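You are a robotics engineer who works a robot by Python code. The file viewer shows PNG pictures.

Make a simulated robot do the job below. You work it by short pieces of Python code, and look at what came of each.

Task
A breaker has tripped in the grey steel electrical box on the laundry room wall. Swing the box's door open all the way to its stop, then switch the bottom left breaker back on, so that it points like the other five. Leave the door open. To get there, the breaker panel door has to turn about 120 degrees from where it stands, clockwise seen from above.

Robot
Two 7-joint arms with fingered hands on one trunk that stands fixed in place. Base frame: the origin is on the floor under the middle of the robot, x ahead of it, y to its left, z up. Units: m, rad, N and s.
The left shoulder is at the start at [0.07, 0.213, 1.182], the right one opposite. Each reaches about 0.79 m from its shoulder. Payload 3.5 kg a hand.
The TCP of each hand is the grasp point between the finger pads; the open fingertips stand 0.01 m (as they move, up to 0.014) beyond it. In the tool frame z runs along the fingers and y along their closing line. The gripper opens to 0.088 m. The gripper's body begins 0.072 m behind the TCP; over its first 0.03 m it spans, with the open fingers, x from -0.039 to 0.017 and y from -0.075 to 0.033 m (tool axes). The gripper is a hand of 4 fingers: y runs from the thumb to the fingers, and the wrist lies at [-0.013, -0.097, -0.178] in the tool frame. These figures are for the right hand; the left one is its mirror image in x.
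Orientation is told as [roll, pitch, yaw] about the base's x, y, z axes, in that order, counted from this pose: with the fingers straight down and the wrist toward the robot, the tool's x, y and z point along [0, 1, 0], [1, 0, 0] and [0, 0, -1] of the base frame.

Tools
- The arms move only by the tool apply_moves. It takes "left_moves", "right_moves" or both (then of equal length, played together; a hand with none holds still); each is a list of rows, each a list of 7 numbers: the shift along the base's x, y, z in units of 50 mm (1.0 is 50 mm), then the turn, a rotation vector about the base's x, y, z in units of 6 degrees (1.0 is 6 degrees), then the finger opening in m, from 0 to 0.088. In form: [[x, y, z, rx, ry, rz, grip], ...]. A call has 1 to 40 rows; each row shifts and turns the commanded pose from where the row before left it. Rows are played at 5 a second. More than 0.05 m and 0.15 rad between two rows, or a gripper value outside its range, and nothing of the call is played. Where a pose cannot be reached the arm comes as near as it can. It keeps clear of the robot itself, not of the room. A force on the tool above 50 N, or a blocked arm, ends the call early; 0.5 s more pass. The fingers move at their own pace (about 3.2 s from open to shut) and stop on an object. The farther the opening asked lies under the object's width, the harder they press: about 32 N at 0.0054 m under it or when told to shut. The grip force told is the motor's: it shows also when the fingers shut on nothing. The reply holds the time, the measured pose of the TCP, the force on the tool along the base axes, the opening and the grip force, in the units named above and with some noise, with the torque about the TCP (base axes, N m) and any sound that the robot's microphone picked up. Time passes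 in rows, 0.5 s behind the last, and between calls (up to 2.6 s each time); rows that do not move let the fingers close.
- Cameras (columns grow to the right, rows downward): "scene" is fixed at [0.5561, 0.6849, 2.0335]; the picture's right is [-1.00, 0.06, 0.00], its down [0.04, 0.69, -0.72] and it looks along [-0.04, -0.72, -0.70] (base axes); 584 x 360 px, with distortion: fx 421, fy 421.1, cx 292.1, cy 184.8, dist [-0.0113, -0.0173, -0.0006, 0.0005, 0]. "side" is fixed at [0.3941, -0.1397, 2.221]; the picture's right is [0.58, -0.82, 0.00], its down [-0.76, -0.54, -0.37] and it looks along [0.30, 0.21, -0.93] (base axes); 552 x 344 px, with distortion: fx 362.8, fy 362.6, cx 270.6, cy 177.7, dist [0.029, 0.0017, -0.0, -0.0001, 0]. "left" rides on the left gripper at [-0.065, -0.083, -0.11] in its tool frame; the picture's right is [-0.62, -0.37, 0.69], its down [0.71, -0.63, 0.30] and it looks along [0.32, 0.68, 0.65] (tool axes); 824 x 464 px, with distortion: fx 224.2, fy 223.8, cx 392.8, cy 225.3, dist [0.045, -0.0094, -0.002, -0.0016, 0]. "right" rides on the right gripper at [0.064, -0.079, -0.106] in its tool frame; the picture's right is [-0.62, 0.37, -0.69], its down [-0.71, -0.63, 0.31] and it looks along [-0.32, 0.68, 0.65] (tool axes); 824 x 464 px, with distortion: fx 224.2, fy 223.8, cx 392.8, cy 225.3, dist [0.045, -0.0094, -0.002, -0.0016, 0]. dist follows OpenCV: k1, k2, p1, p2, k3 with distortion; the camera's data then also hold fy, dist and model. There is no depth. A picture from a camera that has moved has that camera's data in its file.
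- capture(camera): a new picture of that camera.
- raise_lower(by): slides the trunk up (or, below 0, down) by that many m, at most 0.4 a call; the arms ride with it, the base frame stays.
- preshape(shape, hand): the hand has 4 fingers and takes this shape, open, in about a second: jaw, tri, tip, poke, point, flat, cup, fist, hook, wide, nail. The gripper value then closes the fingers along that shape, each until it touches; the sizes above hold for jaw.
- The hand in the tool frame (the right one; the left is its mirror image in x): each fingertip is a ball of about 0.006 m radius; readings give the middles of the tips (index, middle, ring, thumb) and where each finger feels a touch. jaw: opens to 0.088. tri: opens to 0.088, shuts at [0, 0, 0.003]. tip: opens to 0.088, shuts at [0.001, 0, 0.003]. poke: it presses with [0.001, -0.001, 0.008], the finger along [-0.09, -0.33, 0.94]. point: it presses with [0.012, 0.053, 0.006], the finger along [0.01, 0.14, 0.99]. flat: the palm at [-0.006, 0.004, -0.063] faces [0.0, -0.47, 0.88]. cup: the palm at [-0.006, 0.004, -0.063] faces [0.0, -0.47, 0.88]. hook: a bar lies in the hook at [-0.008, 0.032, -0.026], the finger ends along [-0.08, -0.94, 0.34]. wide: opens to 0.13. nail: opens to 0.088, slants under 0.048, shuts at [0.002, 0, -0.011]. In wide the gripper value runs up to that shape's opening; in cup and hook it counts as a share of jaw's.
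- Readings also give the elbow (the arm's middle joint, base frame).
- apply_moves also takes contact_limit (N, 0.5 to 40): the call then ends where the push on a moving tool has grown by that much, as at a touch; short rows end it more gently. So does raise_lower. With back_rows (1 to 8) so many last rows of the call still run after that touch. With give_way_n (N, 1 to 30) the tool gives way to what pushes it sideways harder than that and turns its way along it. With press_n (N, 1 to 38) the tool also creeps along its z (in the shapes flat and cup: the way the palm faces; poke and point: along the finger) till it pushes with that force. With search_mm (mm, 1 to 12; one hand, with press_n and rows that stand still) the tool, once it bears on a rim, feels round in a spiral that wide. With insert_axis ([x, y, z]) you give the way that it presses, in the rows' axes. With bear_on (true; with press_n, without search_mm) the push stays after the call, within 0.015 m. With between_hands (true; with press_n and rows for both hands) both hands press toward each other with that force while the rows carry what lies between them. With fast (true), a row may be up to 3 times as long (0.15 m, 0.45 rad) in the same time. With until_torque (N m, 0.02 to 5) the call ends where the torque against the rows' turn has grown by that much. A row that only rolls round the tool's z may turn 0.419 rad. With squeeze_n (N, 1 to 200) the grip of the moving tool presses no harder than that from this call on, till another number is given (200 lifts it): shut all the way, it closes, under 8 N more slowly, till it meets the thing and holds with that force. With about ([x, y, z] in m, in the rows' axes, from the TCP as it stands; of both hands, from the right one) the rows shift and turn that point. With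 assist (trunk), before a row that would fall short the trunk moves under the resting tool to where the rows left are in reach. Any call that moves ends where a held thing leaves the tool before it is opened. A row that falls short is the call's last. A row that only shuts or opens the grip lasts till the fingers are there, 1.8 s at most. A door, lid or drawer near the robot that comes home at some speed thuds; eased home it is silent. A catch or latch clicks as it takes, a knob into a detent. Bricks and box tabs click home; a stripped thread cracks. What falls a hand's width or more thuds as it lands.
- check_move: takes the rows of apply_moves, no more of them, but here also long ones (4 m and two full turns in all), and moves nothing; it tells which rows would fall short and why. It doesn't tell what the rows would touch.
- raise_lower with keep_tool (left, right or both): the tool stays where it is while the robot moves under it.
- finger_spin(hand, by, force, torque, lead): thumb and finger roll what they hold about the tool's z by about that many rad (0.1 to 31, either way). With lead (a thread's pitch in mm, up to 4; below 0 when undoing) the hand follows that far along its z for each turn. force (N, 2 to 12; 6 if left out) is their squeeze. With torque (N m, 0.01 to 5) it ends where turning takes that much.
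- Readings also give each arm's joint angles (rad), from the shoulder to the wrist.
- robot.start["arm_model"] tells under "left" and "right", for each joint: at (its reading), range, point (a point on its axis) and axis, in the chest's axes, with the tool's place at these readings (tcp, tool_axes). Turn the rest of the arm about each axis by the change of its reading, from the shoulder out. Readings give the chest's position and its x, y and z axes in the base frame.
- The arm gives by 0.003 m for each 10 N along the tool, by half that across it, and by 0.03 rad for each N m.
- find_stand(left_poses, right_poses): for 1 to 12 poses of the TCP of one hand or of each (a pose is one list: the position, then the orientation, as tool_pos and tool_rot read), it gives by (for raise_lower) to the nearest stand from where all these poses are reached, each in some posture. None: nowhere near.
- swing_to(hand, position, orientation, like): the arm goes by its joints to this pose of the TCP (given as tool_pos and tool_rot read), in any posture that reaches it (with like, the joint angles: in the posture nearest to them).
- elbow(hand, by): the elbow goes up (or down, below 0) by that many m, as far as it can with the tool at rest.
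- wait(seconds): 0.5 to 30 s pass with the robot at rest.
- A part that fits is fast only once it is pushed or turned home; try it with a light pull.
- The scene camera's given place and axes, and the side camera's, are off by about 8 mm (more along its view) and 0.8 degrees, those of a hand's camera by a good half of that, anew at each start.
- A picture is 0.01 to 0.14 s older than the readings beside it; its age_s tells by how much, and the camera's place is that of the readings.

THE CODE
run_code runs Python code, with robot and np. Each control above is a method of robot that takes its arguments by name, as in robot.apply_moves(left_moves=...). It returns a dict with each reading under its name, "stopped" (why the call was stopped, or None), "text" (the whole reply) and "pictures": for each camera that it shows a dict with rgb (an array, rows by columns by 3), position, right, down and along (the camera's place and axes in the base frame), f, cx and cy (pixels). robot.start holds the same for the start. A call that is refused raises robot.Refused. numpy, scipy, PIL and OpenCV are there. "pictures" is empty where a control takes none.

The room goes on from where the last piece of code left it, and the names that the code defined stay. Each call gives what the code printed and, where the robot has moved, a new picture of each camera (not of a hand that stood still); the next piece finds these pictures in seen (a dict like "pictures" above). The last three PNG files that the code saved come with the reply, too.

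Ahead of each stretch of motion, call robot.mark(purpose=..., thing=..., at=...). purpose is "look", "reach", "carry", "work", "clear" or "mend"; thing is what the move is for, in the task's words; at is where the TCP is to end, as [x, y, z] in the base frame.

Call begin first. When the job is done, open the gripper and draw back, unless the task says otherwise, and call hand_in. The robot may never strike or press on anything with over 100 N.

Request:
begin()

```text
The code runs in /workdir/runs/start0.
time: 0.0
left_tool_pos: [0.4712, 0.3071, 1.4932]
left_tool_rot: [0.0, 0.001, 0.001]
left_contact_force: [0.3, 0.4, 0.1]
left_wrist_torque: [0.0, 0.02, 0.0]
left_finger_gap: 0.0877
left_grip_force: 0.0
left_shape: jaw
left_fingertips: [[-0.0051, 0.0485, 0.0019], [0.0084, 0.0498, 0.003], [0.0227, 0.0501, -0.0001], [-0.0009, -0.05, 0.0008]]
left_joint angles: [2.782, 0.119, -0.145, 0.391, 0.339, -1.751, -0.51]
left_elbow: [0.1982, 0.2521, 1.4457]
right_tool_pos: [0.4995, -0.1768, 1.4938]
right_tool_rot: [0.0, 0.002, 0.001]
right_contact_force: [0.3, 0.4, 0.0]
right_wrist_torque: [0.01, 0.01, -0.03]
right_finger_gap: 0.0876
right_grip_force: 0.0
right_shape: jaw
right_fingertips: [[0.0048, 0.0493, 0.0025], [-0.0097, 0.0503, 0.0027], [-0.0225, 0.0495, 0.001], [0.0009, -0.0498, 0.0006]]
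right_joint angles: [2.69, -0.044, 0.012, 0.274, 0.047, -1.768, -0.002]
right_elbow: [0.2258, -0.1999, 1.4332]
trunk travel left (down, up): [-0.745, 0.095]
chest position: [0.0033, 0.0012, 1.1813]
chest axes: [[1.0, -0.0004, -0.0027], [0.0004, 1.0, -0.0004], [0.0027, 0.0004, 1.0]]
at 0 s; pictures: scene, right, left, side
```

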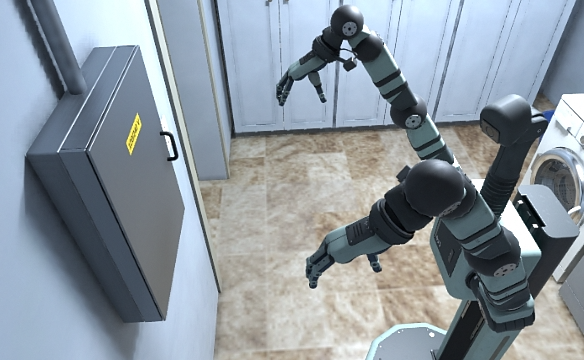

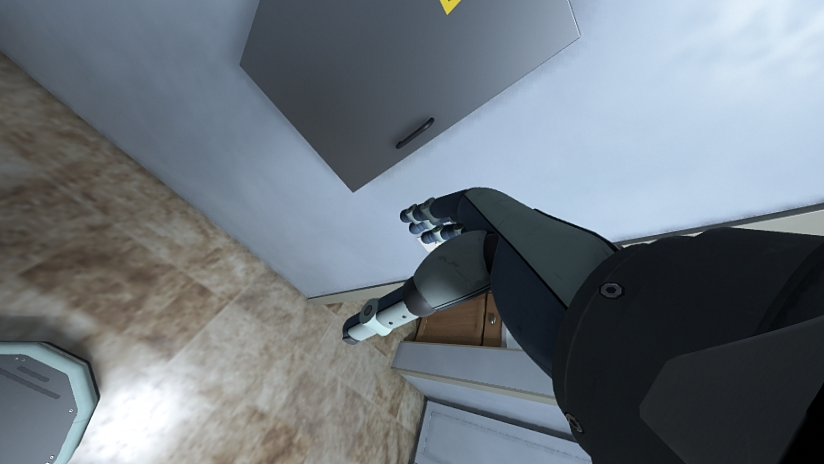

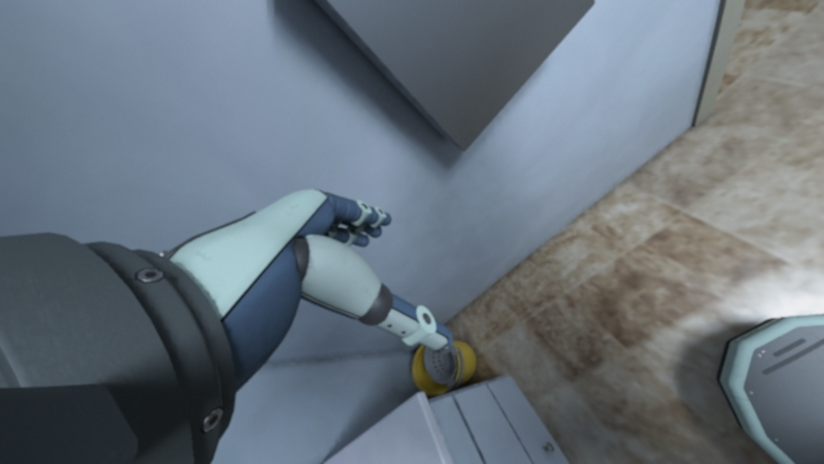

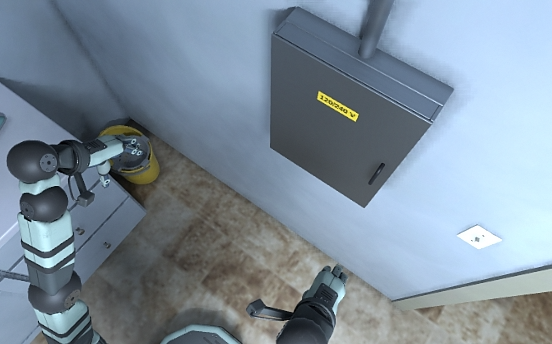

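```python
import cv2, json
from PIL import Image
S=robot.start
print(S.keys())
for k,v in S['pictures'].items():
    print(k,{a:(b if a!='rgb' else b.shape) for a,b in v.items()})
print(S['arm_model'])
def crop(p,box,scale,name):
    im=Image.fromarray(p['rgb']).crop(box)
    im=im.resize((im.width*scale,im.height*scale),Image.BICUBIC)
    im.save(name)
P0=S['pictures']
crop(P0['scene'],(0,20,240,340),4,'a.png')
crop(P0['side'],(250,0,470,220),5,'b.png')
crop(P0['right'],(220,0,600,210),4,'c.png')
```

```text
dict_keys(['stopped', 'text', 'time', 'left_tool_pos', 'left_tool_rot', 'left_contact_force', 'left_wrist_torque', 'left_finger_gap', 'left_grip_force', 'left_shape', 'left_fingertips', 'left_joint angles', 'left_elbow', 'right_tool_pos', 'right_tool_rot', 'right_contact_force', 'right_wrist_torque', 'right_finger_gap', 'right_grip_force', 'right_shape', 'right_fingertips', 'right_joint angles', 'right_elbow', 'trunk travel left (down, up)', 'chest position', 'chest axes', 'pictures', 'arm_model'])
scene {'position': array([0.5561, 0.6849, 2.0335]), 'right': array([-0.9981,  0.0621,  0.    ]), 'down': array([ 0.0432,  0.6938, -0.7189]), 'along': array([-0.0447, -0.7175, -0.6951]), 'f': 421.0, 'cx': 292.1, 'cy': 184.8, 'fy': 421.1, 'dist': array([-0.0113, -0.0173, -0.0006,  0.0005,  0.    ]), 'model': 'radial', 'age_s': 0.027, 'rgb': (360, 584, 3)}
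right {'position': array([ 0.4195, -0.1129,  1.6008]), 'right': array([ 0.3698, -0.62  ,  0.692 ]), 'down': array([-0.6307, -0.7144, -0.303 ]), 'along': array([ 0.6822, -0.3244, -0.6553]), 'f': 224.2, 'cx': 392.8, 'cy': 225.3, 'fy': 223.8, 'dist': array([ 0.045 , -0.0094, -0.002 , -0.0016,  0.    ]), 'model': 'radial', 'age_s': 0.015, 'rgb': (464, 824, 3)}
left {'position': array([0.3906, 0.2415, 1.6044]), 'right': array([-0.3692, -0.62  , -0.6924]), 'down': array([-0.6303,  0.7145, -0.3037]), 'along': array([ 0.6829,  0.3243, -0.6545]), 'f': 224.2, 'cx': 392.8, 'cy': 225.3, 'fy': 223.8, 'dist': array([ 0.045 , -0.0094, -0.002 , -0.0016,  0.    ]), 'model': 'radial', 'age_s': 0.028, 'rgb': (464, 824, 3)}
side {'position': array([ 0.3941, -0.1397,  2.221 ]), 'right': array([ 0.5787, -0.8155,  0.    ]), 'down': array([-0.7575, -0.5375, -0.3705]), 'along': array([ 0.3022,  0.2144, -0.9288]), 'f': 362.8, 'cx': 270.6, 'cy': 177.7, 'fy': 362.6, 'dist': array([ 0.029 ,  0.0017, -0.    , -0.0001,  0.    ]), 'model': 'radial', 'age_s': 0.037, 'rgb': (344, 552, 3)}
{'left': {'at': [2.78258, 0.11798, -0.14469, 0.39113, 0.3379, -1.75074, -0.50964], 'range': [[-1.15192, 2.96706], [-0.40143, 2.56563], [-2.56563, 2.56563], [0.03491, 2.51327], [-1.46608, 1.46608], [-2.00713, 2.00713], [-3.00197, 3.00197]], 'point': [[0.0668, 0.1449, 0.0004], [0.0668, 0.2124, 0.0004], [0.0974, 0.2227, 0.0828], [0.1956, 0.2511, 0.2647], [0.3236, 0.2847, 0.4447], [0.3652, 0.3194, 0.4927], [0.3985, 0.3194, 0.4489]], 'axis': [[0.0, -1.0, -0.0004], [-0.9372, -0.0002, 0.3488], [-0.3464, -0.1172, -0.9307], [-0.1758, 0.9827, -0.0584], [-0.7198, -0.0879, 0.6886], [0.3885, -0.8731, 0.2947], [-0.6052, -0.0006, 0.7961]], 'slides': [False, False, False, False, False, False, False], 'tcp': [0.4629, 0.3069, 0.3152], 'tool_axes':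 [[-0.0001, 1.0, 0.0006], [1.0, 0.0001, 0.0042], [0.0042, 0.0006, -1.0]]}, 'right': {'at': [2.68955, -0.04276, 0.01239, 0.27349, 0.04695, -1.76854, -0.00175], 'range': [[-1.15192, 2.96706], [-0.40143, 2.56563], [-2.56563, 2.56563], [0.03491, 2.51327], [-1.46608, 1.46608], [-2.00713, 2.00713], [-3.00197, 3.00197]], 'point': [[0.0668, -0.1459, 0.0003], [0.0668, -0.2134, 0.0003], [0.1052, -0.2097, 0.0799], [0.2209, -0.2005, 0.2532], [0.3457, -0.1908, 0.4384], [0.3935, -0.191, 0.4926], [0.4268, -0.1909, 0.4488]], 'axis': [[0.0, -1.0, -0.0004], [0.9008, 0.0002, -0.4343], [0.4339, 0.0424, 0.9], [-0.0297, 0.999, -0.0327], [0.7498, 0.0006, -0.6617], [-0.0014, -1.0, -0.0025], [0.6051, 0.0011, -0.7961]], 'slides': [False, False, False, False, False, False, False], 'tcp': [0.4911, -0.1781, 0.3152], 'tool_axes': [[0.0, 1.0, 0.0014], [1.0, 0.0, 0.0041], [0.0041, 0.0014, -1.0]]}}
at 0 s; pictures: a.png, b.png, c.png
```

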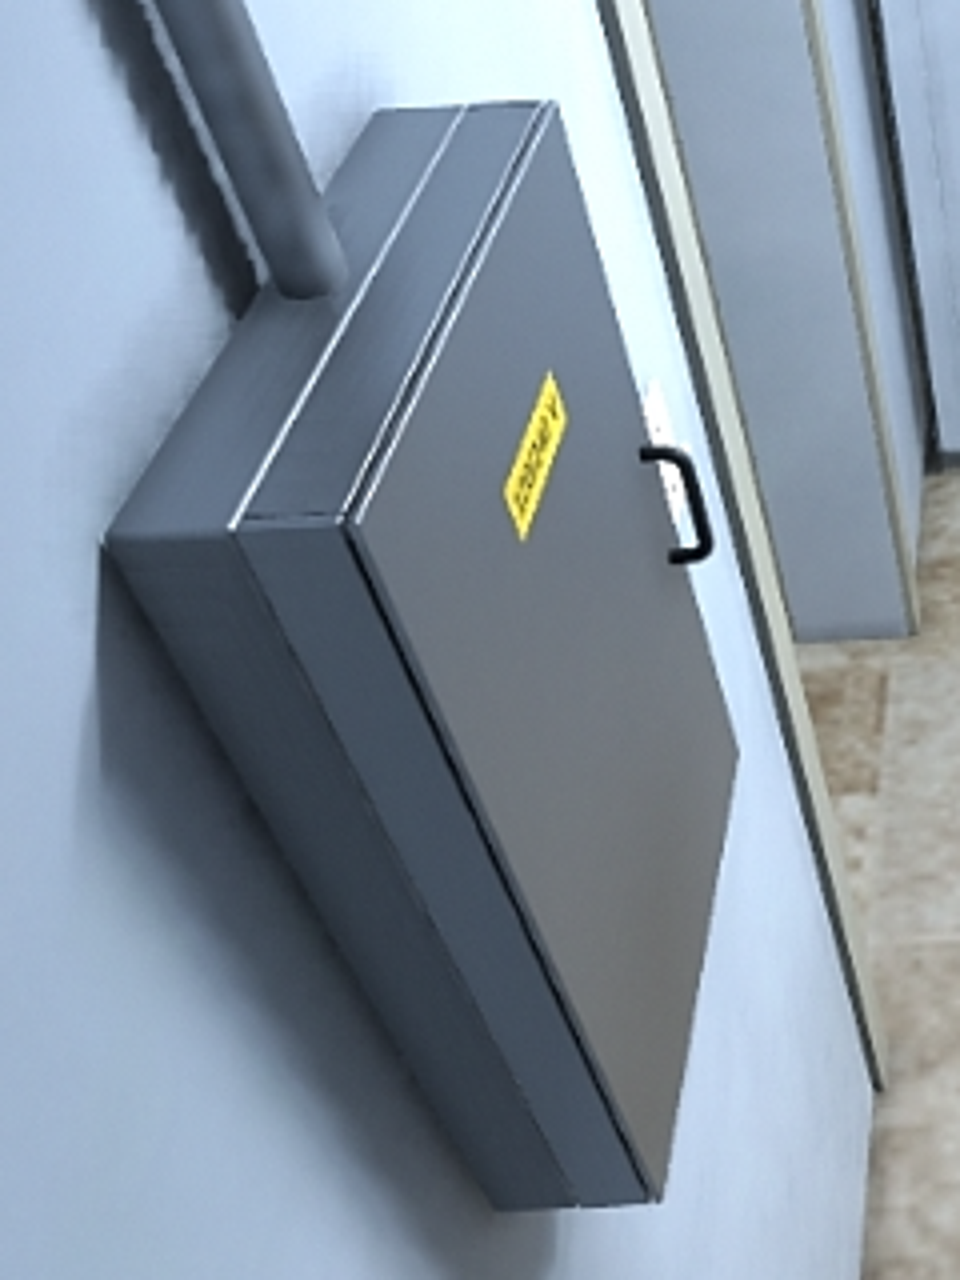

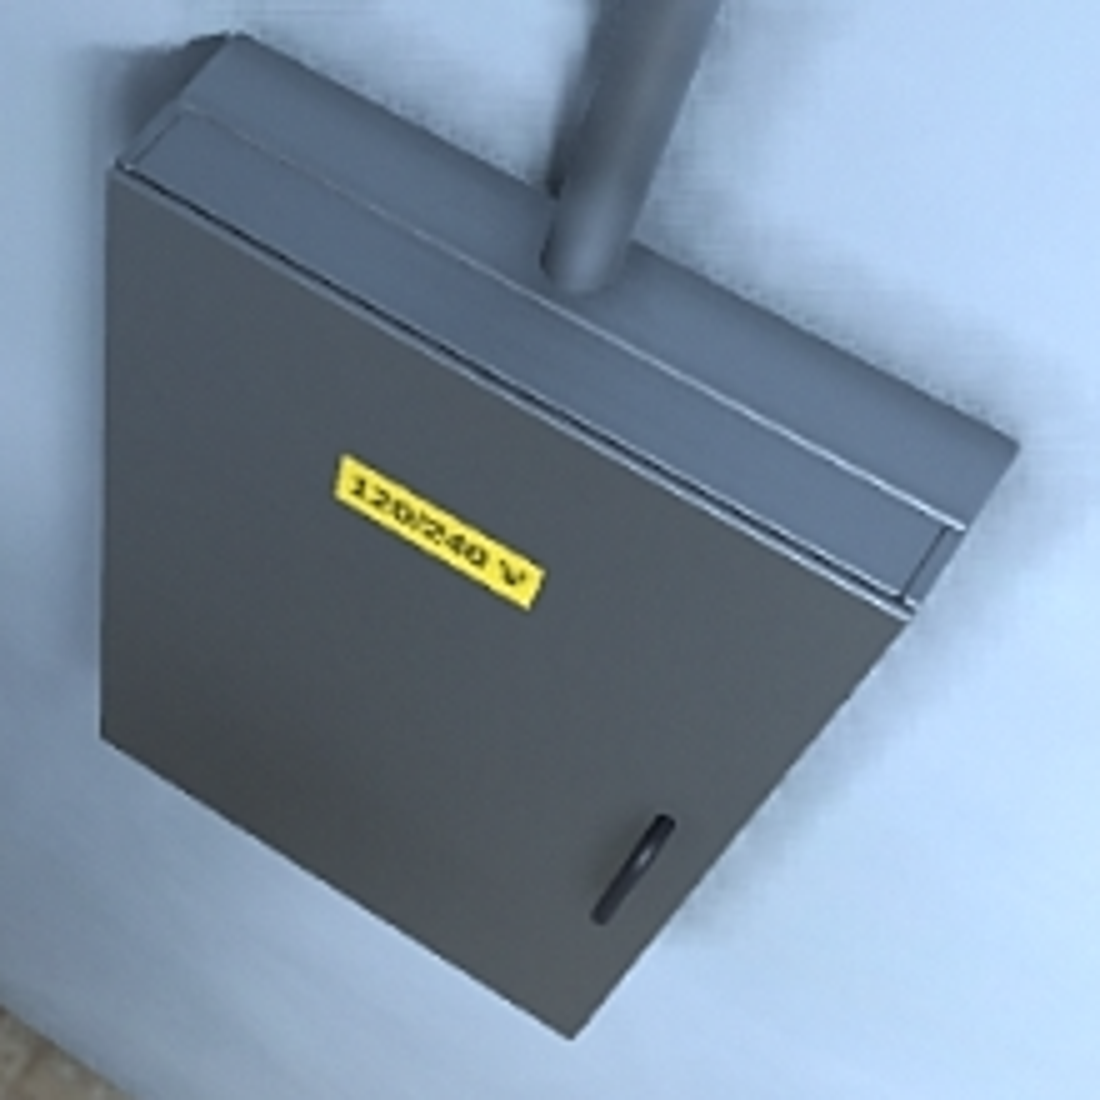

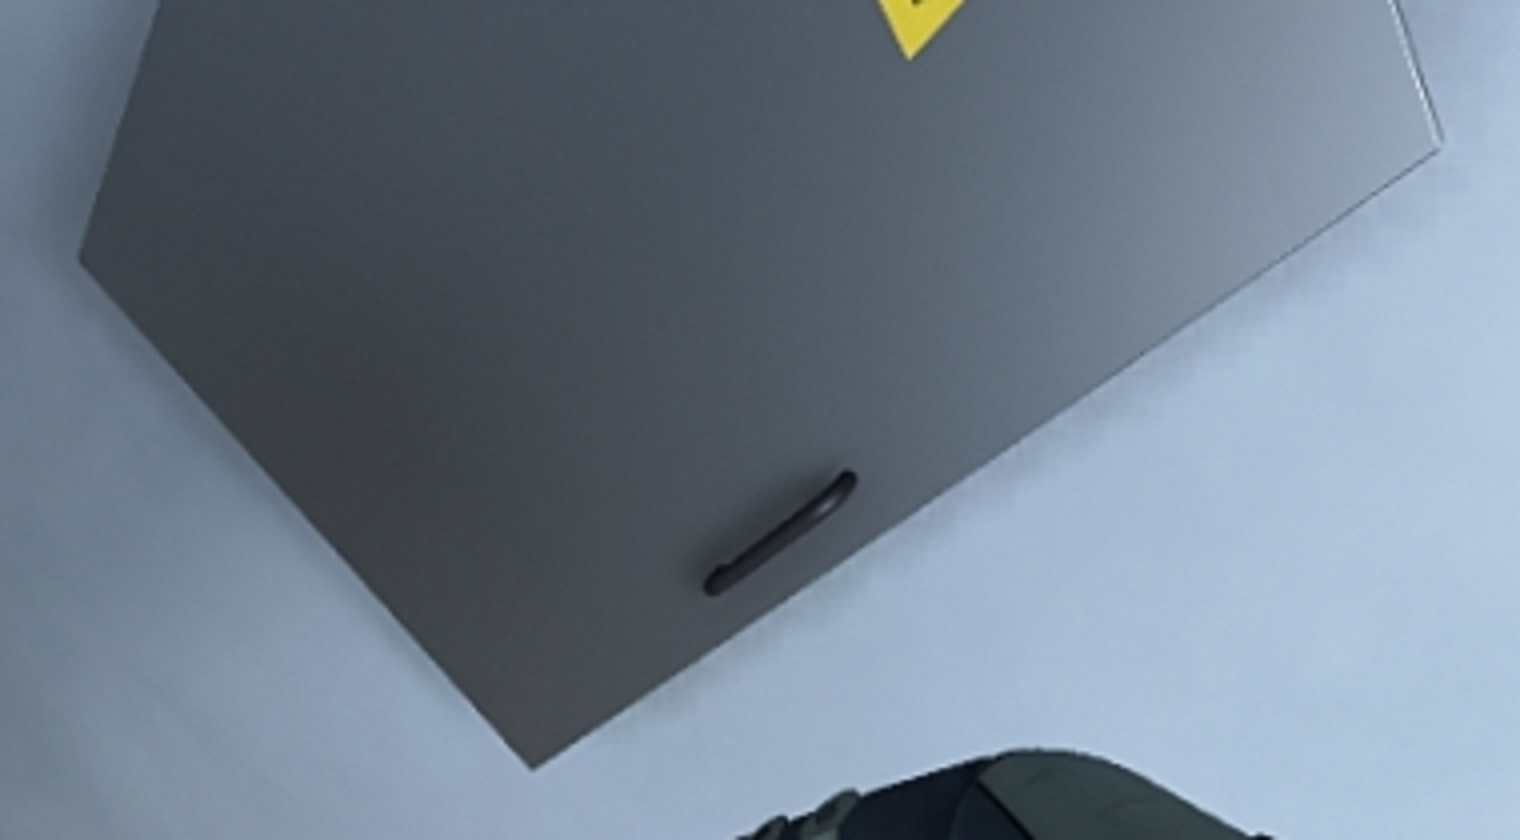

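```python
from scipy.spatial.transform import Rotation as Rot
from scipy.optimize import least_squares
def Kof(p): return np.array([[p['f'],0,p['cx']],[0,p['fy'],p['cy']],[0,0,1.]])
def Rof(p): return np.array([p['right'],p['down'],p['along']])
def ray(p,uv):
    n=cv2.undistortPoints(np.array([[uv]],float),Kof(p),np.array(p['dist'],float))[0,0]
    d=Rof(p).T@np.array([n[0],n[1],1]); return np.array(p['position']),d/np.linalg.norm(d)
def proj(p,X):
    X=np.atleast_2d(X).astype(float)
    c=(X-p['position'])@Rof(p).T
    return cv2.projectPoints(c,np.zeros(3),np.zeros(3),Kof(p),np.array(p['dist'],float))[0][:,0]
def tri(obs):
    A=np.zeros((3,3));b=np.zeros(3)
    for p,uv in obs:
        o,d=ray(p,uv);M=np.eye(3)-np.outer(d,d);A+=M;b+=M@o
    X=np.linalg.solve(A,b)
    return X,[np.round(proj(p,X)[0]-uv,1) for p,uv in obs]
sc=lambda x,y:(x/4-.5,20+y/4-.5)
sd=lambda x,y:(250+x/5-.5,y/5-.5)
rt=lambda x,y:(220+x/4-.5,y/4-.5)
pts={'TL':[('scene',sc(358,524)),('side',sd(110,174))],
'TR':[('scene',sc(557,102)),('side',sd(909,621)),('right',rt(1439,149))],
'BR':[('scene',sc(740,755)),('side',sd(571,1041)),('right',rt(533,770)),('left',(594,3))],
'BL':[('scene',sc(662,1200)),('side',sd(101,737)),('right',rt(78,260)),('left',(464,150))],
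'Htop':[('scene',sc(642,454)),('side',sd(666,823)),('right',rt(848,479))],
'Hbot':[('scene',sc(671,557)),('side',sd(603,915)),('right',rt(718,577))],
'lblBR':[('scene',sc(566,425)),('side',sd(530,610)),('right',rt(909,61))],
'lblTL':[('scene',sc(503,491)),('side',sd(344,455))],
'wallTL':[('scene',sc(104,541)),('side',sd(234,32))],
'wallTR':[('scene',sc(378,109)),('side',sd(1020,444))],
}
for k,o in pts.items():
    X,r=tri([(P0[c],uv) for c,uv in o]);print(k,X.round(4),r)
```

```text
TL [0.8367 0.1759 1.6348] [array([-4.3, -1.9]), array([-1.5,  2.9])]
TR [ 0.833  -0.1808  1.6364] [array([-3.1, -4. ]), array([-3.3,  2.7]), array([-4.1,  2.7])]
BR [ 0.8308 -0.1729  1.1521] [array([-5.6, -6. ]), array([-2.1, -3. ]), array([-5.9,  2.8]), array([ 5.7, -0.1])]
BL [0.834  0.1778 1.1514] [array([-7.2, -6.7]), array([-0.4, -1.9]), array([-9.7, -0. ]), array([2.8, 2. ])]
Htop [ 0.8279 -0.1493  1.4344] [array([-3.3, -5.4]), array([-2.5,  0.1]), array([-5.6,  3.3])]
Hbot [ 0.8205 -0.1481  1.3542] [array([-0.6, -5.1]), array([-0.6, -3.8]), array([-6.5,  4.3])]
lblBR [ 0.8318 -0.0532  1.5246] [array([-3.6, -5.8]), array([-1.6,  1.5]), array([-7.6,  2.6])]
lblTL [0.8337 0.0486 1.5499] [array([-3.4, -1.5]), array([-1.7,  2.6])]
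wallTL [0.9311 0.1777 1.633 ] [array([-4.1, -2. ]), array([-1.3,  2.8])]
wallTR [ 0.9296 -0.1827  1.6313] [array([-3.5, -2.3]), array([-2.7,  3.7])]
at 0 s; pictures: none, as the robot has not moved
```

```python
R0=np.array([[0,1,0],[1,0,0],[0,0,-1.]]).T
def toolR(rpy): return Rot.from_euler('xyz',rpy).as_matrix()@R0
def rpy_of(R): return Rot.from_matrix(R@R0.T).as_euler('xyz')
def tips(r,h): return np.array(r[h+'_tool_pos'])+np.array(r[h+'_fingertips'])@toolR(r[h+'_tool_rot']).T
from PIL import ImageDraw
def view(p,box,scale,marks=None,gain=1):
    im=Image.fromarray(np.clip(p['rgb']*float(gain),0,255).astype(np.uint8)).crop(box)
    im=im.resize((im.width*scale,im.height*scale),Image.BICUBIC)
    if marks is not None:
        d=ImageDraw.Draw(im)
        for u,v in marks:
            x=(u+.5-box[0])*scale;y=(v+.5-box[1])*scale
            d.ellipse([x-3,y-3,x+3,y+3],outline=(255,0,0),width=2)
    return im
def hcat(ims,name):
    W=sum(i.width for i in ims);H=max(i.height for i in ims);o=Image.new('RGB',(W,H));x=0
    for i in ims:o.paste(i,(x,0));x+=i.width
    o.save(name)
TL_,TR_=tips(S,'left'),tips(S,'right')
T=np.vstack([TL_,TR_])
for c in P0: print(c,proj(P0[c],T).round(1).tolist())
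hcat([view(P0['scene'],(295,230,395,300),8,proj(P0['scene'],T)),view(P0['scene'],(260,55,340,125),8,proj(P0['scene'],T))],'a.png')
hcat([view(P0['side'],(80,120,160,200),8,proj(P0['side'],T)),view(P0['side'],(290,250,370,330),8,proj(P0['side'],T))],'b.png')
hcat([view(P0['left'],(320,180,470,370),5,proj(P0['left'],TL_)),view(P0['right'],(320,180,470,370),5,proj(P0['right'],TR_))],'c.png')
```

```text
scene [[300.2, 263.8], [300.0, 271.6], [300.6, 278.4], [363.6, 262.2], [272.6, 97.8], [272.0, 94.6], [272.2, 91.1], [314.4, 94.7]]
right [[4519373350.1, 4974961550.9], [171771424292.0, 189410934323.4], [-43843410154.0, -48912467929.0], [-18523.6, -14904.1], [403.5, 217.6], [414.4, 229.7], [424.7, 240.5], [343.6, 344.1]]
left [[384.3, 220.7], [375.0, 231.8], [362.1, 242.4], [444.1, 344.8], [-90230.0, 118244.0], [-163124.2, 212937.5], [-379427.3, 494386.8], [4250956.7, -4078844.1]]
side [[141.4, 149.8], [137.4, 146.4], [132.3, 142.4], [107.9, 182.3], [329.3, 264.1], [335.8, 268.0], [341.4, 272.1], [303.4, 309.0]]
at 0 s; pictures: a.png, b.png, c.png
```

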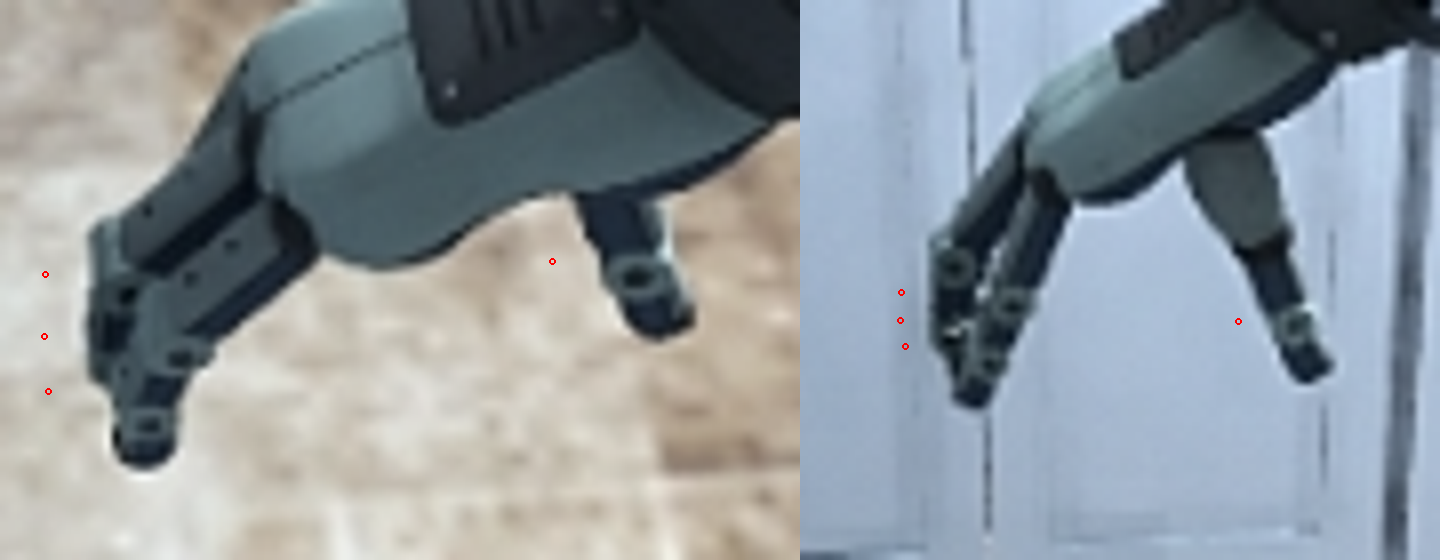

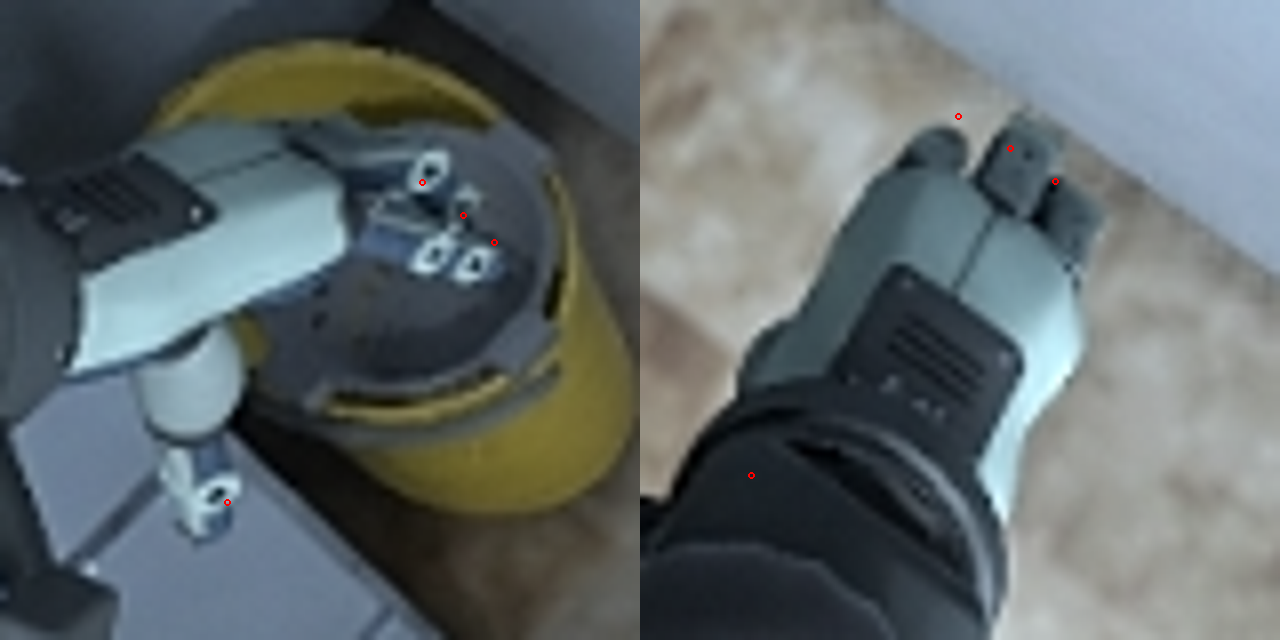

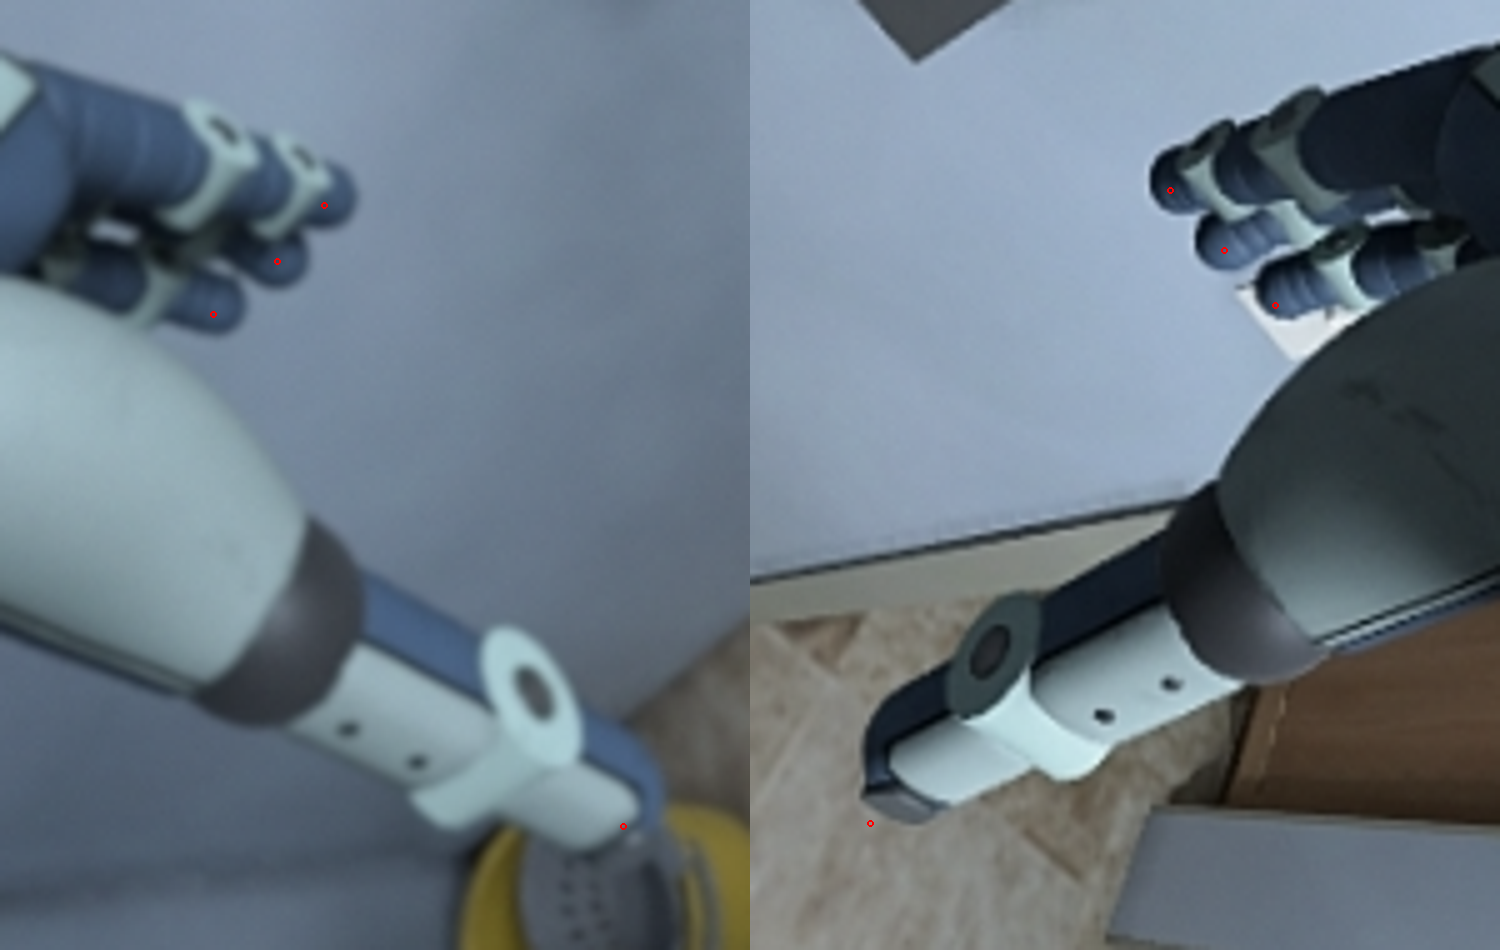

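```python
def adj(p,d):
    q=dict(p);R=Rof(p);R2=Rot.from_rotvec(d[3:]).as_matrix()@R
    q['position']=np.array(p['position'])+R.T@d[:3];q['right'],q['down'],q['along']=R2;return q
cams=['scene','side','left','right']
def px(o,s,x,y):return (o[0]+x/s-.5,o[1]+y/s-.5)
known=[('scene',TL_[2],px((295,230),8,145,440),1.),('scene',TL_[3],px((295,230),8,660,312),1.),
('scene',TR_[0],px((260,55),8,172,388),1.),('scene',TR_[3],px((260,55),8,508,365),1.),
('side',TL_[0],px((80,120),8,482,268),1.5),('side',TL_[3],px((80,120),8,210,522),1.),
('side',TR_[0],px((290,250),8,305,150),1.5)]
for i,(a,b) in enumerate([((325,195),(433,180)),((278,257),(474,241)),((213,303),(536,288)),((612,785),(165,765))]):
    known.append(('left',TL_[i],px((320,180),5,*a),1.5 if i<3 else 4));known.append(('right',TR_[i],px((320,180),5,*b),1.5 if i<3 else 4))
def geo(g):
    x,y,yaw,w,zt,zb,hw,hzt,hzb,l1,l2,l3,l4,dep=g
    u=np.array([np.sin(yaw),-np.cos(yaw),0]);n=np.array([np.cos(yaw),np.sin(yaw),0]);o=np.array([x,y,0]);Z=np.array([0,0,1.])
    return dict(TL=o+zt*Z,TR=o+w*u+zt*Z,BL=o+zb*Z,BR=o+w*u+zb*Z,Htop=o+hw*u+hzt*Z,Hbot=o+hw*u+hzb*Z,lblBR=o+l1*u+l2*Z,lblTL=o+l3*u+l4*Z,wallTL=o+zt*Z+dep*n,wallTR=o+zt*Z+dep*n+w*u)
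sig={'scene':[.006,.006,.01]+[.01]*3,'side':[.006,.006,.01]+[.01]*3,'left':[.003]*3+[.006]*3,'right':[.003]*3+[.006]*3}
def res(v):
    C={c:adj(P0[c],v[6*i:6*i+6]) for i,c in enumerate(cams)};G=geo(v[24:]);r=[]
    for i,c in enumerate(cams): r+=list(v[6*i:6*i+6]/sig[c])
    for k,o in pts.items():
        for c,uv in o: r+=list((proj(C[c],G[k])[0]-uv)/(3 if (k=='Hbot' and c=='side') else .7))
    for c,X,uv,s in known: r+=list((proj(C[c],X)[0]-uv)/s)
    return np.array(r)
v0=np.r_[np.zeros(24),.835,.177,0,.355,1.635,1.15,.325,1.43,1.35,.23,1.52,.13,1.55,.1]
s=least_squares(res,v0,x_scale=.01)
print(s.cost,len(s.fun));print(s.x[:24].reshape(4,6).round(4));print(s.x[24:].round(4))
print(np.sqrt(np.diag(np.linalg.inv(s.jac.T@s.jac)))[24:].round(4))
print(s.fun.round(1))
D={c:s.x[6*i:6*i+6] for i,c in enumerate(cams)}
C0={c:adj(P0[c],D[c]) for c in cams};G=geo(s.x[24:]);print(G)
def onplane(p,uv,axis,val):
    o,d=ray(p,uv);return o+d*(val-o[axis])/d[axis]
for q in [(642,454),(672,455),(688,472),(697,505),(706,540),(697,554),(671,557)]:
    print(q,onplane(C0['scene'],sc(*q),1,G['Htop'][1]).round(4))
hcat([view(P0['scene'],(150,120,190,170),16),view(P0['right'],(390,108,440,158),16,gain=2)],'a.png')
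```

```text
26.594931531717222 110
[[-0.0059 -0.0011  0.0044 -0.0114  0.0177 -0.0085]
 [-0.      0.0006  0.0046 -0.0113 -0.0045  0.0068]
 [-0.0005  0.0016 -0.0029 -0.0003 -0.0038  0.0019]
 [-0.0022  0.0015 -0.0092  0.0036 -0.0002  0.009 ]]
[8.4350e-01 1.7680e-01 7.0000e-04 3.5560e-01 1.6450e+00 1.1504e+00
 3.2670e-01 1.4379e+00 1.3559e+00 2.2750e-01 1.5312e+00 1.2770e-01
 1.5627e+00 9.4600e-02]
[0.0018 0.0013 0.0034 0.0014 0.0014 0.0027 0.0015 0.0018 0.0022 0.0012
 0.0015 0.0015 0.0019 0.0009]
[-1.  -0.2  0.4 -1.1  1.8 -0.8 -0.   0.1  0.5 -1.1 -0.4  0.7 -0.2  0.5
 -1.  -0.1 -0.6  0.3 -0.7  0.5 -3.1  0.6 -0.   1.5  0.2  0.8 -0.8  0.7
  0.5  0.1 -0.7  0.4  0.8 -0.7 -0.  -1.2  0.2 -0.5 -0.9  1.3 -0.1 -0.4
 -0.6  0.1  0.1  0.2 -0.5 -0.1  0.2  0.7 -0.6  0.1  0.3 -1.2 -0.2  0.6
 -0.1  1.   1.2 -2.   0.7  0.1 -0.4 -1.  -0.2 -0.3 -0.6  0.2 -0.3  0.4
  0.6 -0.3  0.2 -0.6  1.2  0.5  0.   0.6  0.1  0.2  0.3  0.2 -0.5 -0.5
  0.8  0.1  0.6 -0.7 -0.4 -0.3 -0.9  0.3 -0.   0.5 -0.2  0.3 -0.2 -0.
 -0.1 -0.7  1.1 -0.4  0.1  0.1 -0.7  0.3  0.2  0.6 -0.4 -0.5]
{'TL': array([0.84346057, 0.1767618 , 1.64497828]), 'TR': array([ 0.84371788, -0.17885687,  1.64497828]), 'BL': array([0.84346057, 0.1767618 , 1.1503587 ]), 'BR': array([ 0.84371788, -0.17885687,  1.1503587 ]), 'Htop': array([ 0.84369695, -0.14992851,  1.43792053]), 'Hbot': array([ 0.84369695, -0.14992851,  1.35586732]), 'lblBR': array([ 0.84362519, -0.05074863,  1.53116635]), 'lblTL': array([0.84355298, 0.04904734, 1.56267982]), 'wallTL': array([0.93805809, 0.17683024, 1.64497828]), 'wallTR': array([ 0.93831539, -0.17878842,  1.64497828])}
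(642, 454) [ 0.8426 -0.1499  1.4381]
(672, 455) [ 0.8251 -0.1499  1.4363]
(688, 472) [ 0.8184 -0.1499  1.4232]
(697, 505) [ 0.8183 -0.1499  1.3981]
(706, 540) [ 0.8185 -0.1499  1.3704]
(697, 554) [ 0.8263 -0.1499  1.3596]
(671, 557) [ 0.8429 -0.1499  1.3582]
at 0 s; pictures: a.png
```

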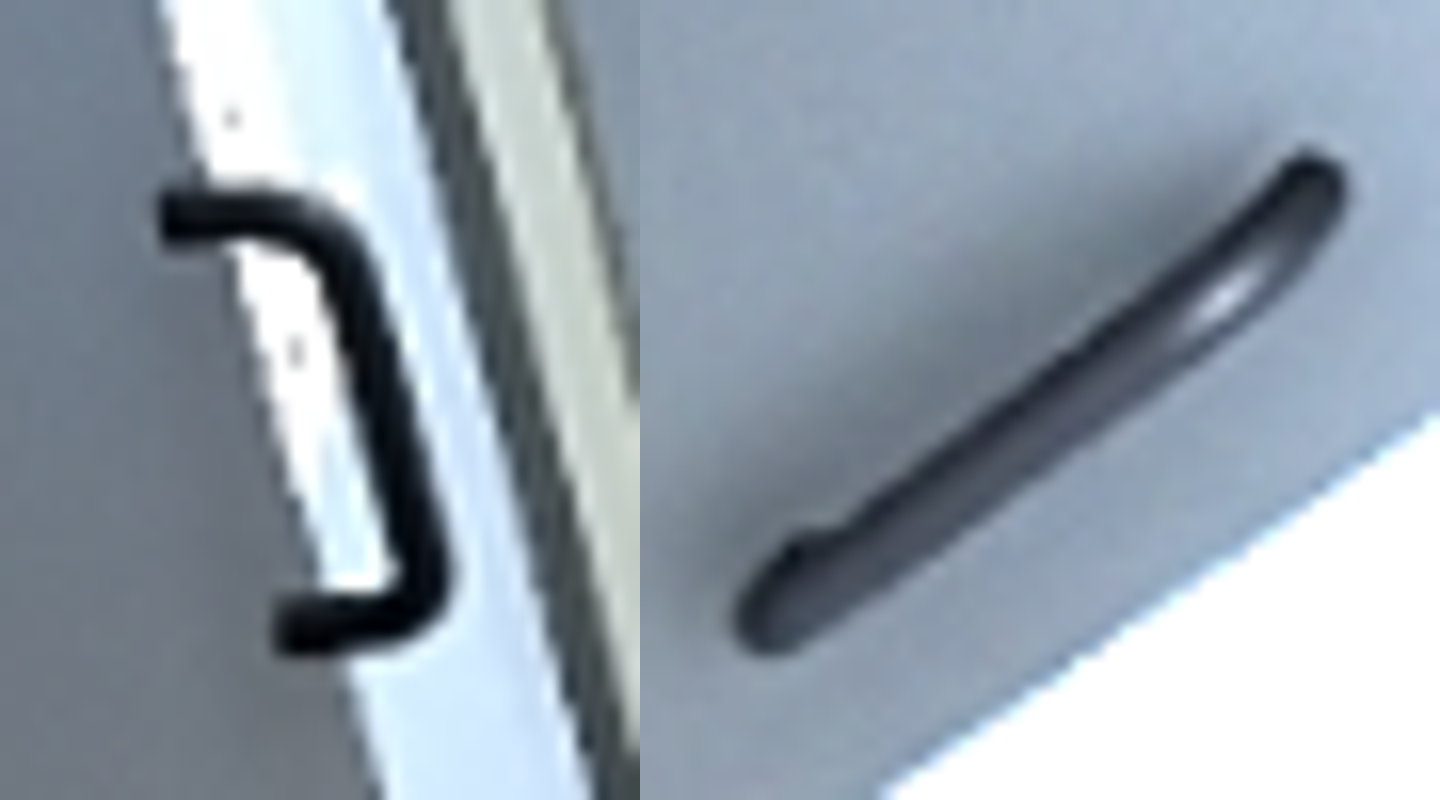

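```python
np.set_printoptions(suppress=True,linewidth=160)
AM=S['arm_model']
def fk(h,q,chest=(0.0033,0.0012,1.1813),axes=S['chest axes']):
    m=AM[h];R=np.eye(3);t=np.zeros(3);P=[]
    for i in range(7):
        a=np.array(m['axis'][i]);a=a/np.linalg.norm(a);p=np.array(m['point'][i])
        P.append(R@p+t)
        Ri=Rot.from_rotvec(a*(q[i]-m['at'][i])).as_matrix()
        t=R@(p-Ri@p)+t;R=R@Ri
    A=np.array(axes).T;c=np.array(chest)
    return A@(R@np.array(m['tcp'])+t)+c, A@R@np.array(m['tool_axes']).T, np.array(P)@A.T+c
for h in ['left','right']:
    p,R,P=fk(h,S[h+'_joint angles']);print(p,S[h+'_tool_pos'],rpy_of(R),P[3],S[h+'_elbow'])
def Rz(d):return Rot.from_euler('z',d,degrees=True).as_matrix()
def Ry(d):return Rot.from_euler('y',d,degrees=True).as_matrix()
def Rx(d):return Rot.from_euler('x',d,degrees=True).as_matrix()
RR=np.array([[0,0,1],[0,-1,0],[1,0,0.]]).T  # right hand, index up, z ahead
RL=np.array([[0,0,-1],[0,1,0],[1,0,0.]]).T
HINGE=np.array([.846,.177,0]);H0=np.array([.8185,-.150,1.405])
def door(p,a):return HINGE+Rz(-a)@(np.array(p)-HINGE)
for a,yaws in [(0,[0,10,20,30]),(30,[-30,-15,0]),(45,[-45,-30,-15,0]),(60,[-60,-45,-30,-15]),(75,[-60,-45,-30,-15]),(90,[-60,-45,-30])]:
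    for y in yaws:
        pose=list(door(H0+[.004,0,0],a))+list(rpy_of(Rz(y)@RR))
        r=robot.find_stand(right_poses=[pose]);print(a,y,r['text'])
```

```text
[0.46724991 0.30855217 1.49481017] [0.4712, 0.3071, 1.4932] [-0.0012977  -0.0008798   0.00075211] [0.19985271 0.25263483 1.44525857] [0.1982, 0.2521, 1.4457]
[ 0.49515212 -0.17649736  1.49531084] [0.4995, -0.1768, 1.4938] [-0.00041569 -0.00189737 -0.00006045] [ 0.22468317 -0.19893287  1.43403907] [0.2258, -0.1999, 1.4332]
0 0 by: None
0 10 by: None
0 20 by: None
0 30 by: None
30 -30 by: None
30 -15 by: 0.0
30 0 by: 0.0
45 -45 by: None
45 -30 by: None
45 -15 by: None
45 0 by: -0.1
60 -60 by: None
60 -45 by: None
60 -30 by: None
60 -15 by: None
75 -60 by: None
75 -45 by: None
75 -30 by: None
75 -15 by: None
90 -60 by: None
90 -45 by: None
90 -30 by: None
at 0 s; pictures: scene, side
```

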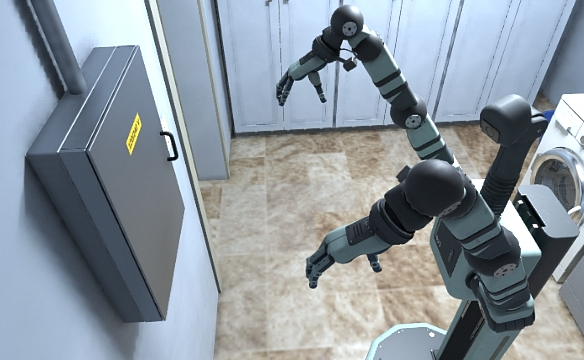

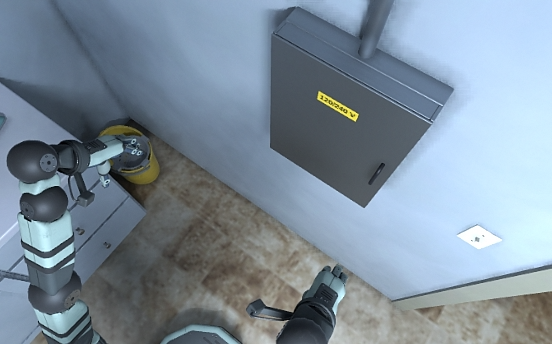

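```python
def ik(h,p,R,q0,cz=1.1813,wq=0.003,margin=0.03):
    rg=np.array(AM[h]['range']);lo=rg[:,0]+margin;hi=rg[:,1]-margin
    q0=np.clip(q0,lo+1e-4,hi-1e-4)
    def f(q):
        pp,RR_,_=fk(h,q,(0.0033,0.0012,cz))
        return np.r_[pp-p,.2*Rot.from_matrix(RR_@R.T).as_rotvec(),wq*(q-q0)]
    s=least_squares(f,q0,bounds=(lo,hi))
    return s.x,np.linalg.norm(s.fun[:3]),np.linalg.norm(s.fun[3:6])/.2
for cz in [1.1813,1.27]:
  for a,yaws in [(0,[0,10,20,30,40]),(30,[-30,-15,0]),(45,[-45,-30,-15,0]),(60,[-60,-45,-30,-15,0])]:
    for y in yaws:
        q,e,er=ik('right',door(H0+[.004,0,0],a),Rz(y)@RR,np.array([1.3,0,0,.8,0,0,1.5]),cz)
        q2,e2,er2=ik('right',door(H0+[.004,0,0],a),Rz(y)@RR,np.array([1.3,0,0,.8,0,0,-1.5]),cz)
        print(cz,a,y,q.round(2),round(e,4),round(er,3),'|',q2.round(2),round(e2,4))
print(robot.find_stand(right_poses=[list(S['right_tool_pos'])+list(S['right_tool_rot'])])['text'])
```

```text
1.1813 0 0 [ 1.88 -0.14  1.89  0.2   0.02  0.95 -0.4 ] 0.0282 0.091 | [ 1.95 -0.33 -1.69  0.19 -0.44 -0.64 -2.97] 0.0318
1.1813 0 10 [ 1.89 -0.11  1.99  0.2   0.04  0.81 -0.46] 0.0157 0.042 | [ 1.96 -0.3  -1.71  0.19 -0.45 -0.47 -2.97] 0.02
1.1813 0 20 [ 1.9  -0.06  2.05  0.2   0.14  0.65 -0.47] 0.0061 0.013 | [ 1.97 -0.25 -1.73  0.19 -0.45 -0.27 -2.97] 0.0106
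1.1813 0 30 [ 2.04 -0.14 -0.19  0.22  0.16 -0.29  1.76] 0.0008 0.001 | [ 1.97 -0.2  -1.76  0.2  -0.43 -0.05 -2.97] 0.0052
1.1813 0 40 [ 2.04 -0.03  0.05  0.21 -0.   -0.25  1.54] 0.0013 0.002 | [ 2.03  0.    0.71  0.2   0.25 -0.18  0.88] 0.003
1.1813 30 -30 [ 1.96 -0.37  1.73  0.26  0.03  1.8  -0.33] 0.0065 0.033 | [ 2.19 -0.37 -1.17  0.06 -0.86 -1.48 -2.86] 0.061
1.1813 30 -15 [ 2.11 -0.37  1.85  0.18  1.11  1.51  0.6 ] 0.0002 0.001 | [ 2.22 -0.37 -1.21  0.06 -0.93 -1.28 -2.86] 0.043
1.1813 30 0 [ 2.5  -0.37  0.57  0.9   1.31  0.09  1.61] 0.0001 0.0 | [ 2.25 -0.37 -1.32  0.06 -1.03 -1.03 -2.82] 0.0362
1.1813 45 -45 [ 2.73 -0.37  0.62  1.21  1.44 -0.09  1.77] 0.0698 0.689 | [ 2.26 -0.37 -0.68  0.06 -1.38 -1.98 -2.34] 0.1018
1.1813 45 -30 [ 1.99 -0.37  1.74  0.48  0.04  1.98 -0.35] 0.0227 0.071 | [ 2.3  -0.37 -0.55  0.06 -1.44 -1.98 -2.35] 0.0809
1.1813 45 -15 [ 2.7  -0.37  0.73  1.18  1.44  0.03  1.74] 0.0275 0.275 | [ 2.36 -0.37 -0.51  0.06 -1.44 -1.88 -2.44] 0.0611
1.1813 45 0 [ 2.   -0.32  2.42  0.57  1.44  1.98  0.73] 0.0256 0.056 | [ 2.41 -0.37 -0.84  0.06 -1.31 -1.34 -2.72] 0.0482
1.1813 60 -60 [ 2.92 -0.37  0.76  1.39  1.44 -0.25  1.88] 0.1067 1.02 | [ 2.32 -0.37 -0.56  0.06 -1.2  -1.98 -2.5 ] 0.1597
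1.1813 60 -45 [ 2.9  -0.37  0.8   1.37  1.44 -0.17  1.84] 0.0852 0.818 | [ 2.36 -0.37 -0.43  0.06 -1.39 -1.98 -2.4 ] 0.1354
1.1813 60 -30 [ 2.88 -0.37  0.84  1.35  1.44 -0.1   1.81] 0.0638 0.615 | [ 2.4  -0.37 -0.31  0.06 -1.44 -1.98 -2.44] 0.1132
1.1813 60 -15 [ 1.99 -0.37  1.82  0.74 -0.02  1.98 -0.42] 0.0457 0.092 | [ 2.43 -0.37 -0.2   0.06 -1.44 -1.98 -2.51] 0.0924
1.1813 60 0 [ 1.95 -0.37  2.24  0.8   0.8   1.98  0.2 ] 0.0447 0.005 | [ 2.48 -0.37 -0.33  0.06 -1.44 -1.7  -2.65] 0.0725
1.27 0 0 [ 1.76 -0.16  1.75  0.2   0.04  0.98 -0.21] 0.0115 0.039 | [ 1.81 -0.35 -1.67  0.2  -0.35 -0.72 -2.97] 0.014
1.27 0 10 [ 1.85 -0.13  1.44  0.19  0.43  0.73  0.28] 0.0011 0.004 | [ 1.81 -0.36 -1.71  0.27 -0.36 -0.51 -2.97] 0.0002
1.27 0 20 [ 2.08 -0.22  0.04  0.58  0.51  0.04  1.67] 0.0 0.0 | [ 1.61 -0.37 -2.54  0.53 -0.57  0.12 -2.37] 0.0007
1.27 0 30 [ 2.17 -0.12  0.07  0.76  0.26  0.16  1.62] 0.0001 0.0 | [ 1.54 -0.37 -2.47  0.73 -0.38  0.36 -2.45] 0.0003
1.27 0 40 [ 2.17 -0.02  0.06  0.77 -0.    0.17  1.53] 0.0001 0.0 | [1.82 0.33 1.57 0.74 0.27 0.35 0.11] 0.0001
1.27 30 -30 [ 2.38 -0.37  0.53  1.01  1.44  0.09  1.81] 0.0381 0.384 | [ 2.06 -0.37 -0.77  0.06 -1.44 -1.98 -2.13] 0.0696
1.27 30 -15 [ 2.38 -0.37  0.59  1.03  1.44  0.17  1.81] 0.0174 0.178 | [ 2.11 -0.37 -1.18  0.06 -1.09 -1.34 -2.62] 0.0537
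1.27 30 0 [ 2.43 -0.37  0.58  1.16  1.37  0.21  1.9 ] 0.0001 0.0 | [ 2.14 -0.37 -1.29  0.06 -1.11 -1.07 -2.69] 0.0537
1.27 45 -45 [ 2.66 -0.37  0.65  1.36  1.44 -0.15  2.  ] 0.0703 0.691 | [ 2.1  -0.37 -0.68  0.06 -1.4  -1.98 -2.18] 0.107
1.27 45 -30 [ 2.65 -0.37  0.69  1.37  1.44 -0.05  1.98] 0.0496 0.495 | [ 2.15 -0.37 -0.56  0.06 -1.44 -1.98 -2.22] 0.088
1.27 45 -15 [ 2.64 -0.37  0.73  1.39  1.44  0.04  1.99] 0.0295 0.298 | [ 2.19 -0.37 -0.44  0.06 -1.44 -1.98 -2.31] 0.0691
1.27 45 0 [ 2.63 -0.37  0.77  1.44  1.44  0.15  2.02] 0.01 0.102 | [ 2.27 -0.37 -0.61  0.06 -1.44 -1.63 -2.49] 0.0575
1.27 60 -60 [ 2.84 -0.37  0.8   1.5   1.44 -0.37  2.15] 0.1072 1.005 | [ 2.5  -0.37 -0.01  0.62 -1.24 -1.98 -1.96] 0.1185
1.27 60 -45 [ 2.82 -0.37  0.84  1.5   1.44 -0.25  2.08] 0.086 0.82 | [ 2.2  -0.37 -0.42  0.06 -1.42 -1.98 -2.24] 0.1472
1.27 60 -30 [ 2.8  -0.37  0.88  1.51  1.44 -0.14  2.04] 0.0653 0.629 | [ 2.24 -0.37 -0.31  0.06 -1.44 -1.98 -2.32] 0.1274
1.27 60 -15 [ 2.78 -0.37  0.91  1.52  1.44 -0.03  2.02] 0.0449 0.437 | [ 2.28 -0.37 -0.2   0.06 -1.44 -1.98 -2.42] 0.1081
1.27 60 0 [ 2.75 -0.37  0.95  1.54  1.44  0.09  2.04] 0.025 0.246 | [ 2.33 -0.37 -0.2   0.06 -1.44 -1.85 -2.55] 0.091
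by: None
at 0 s; pictures: scene, side
```

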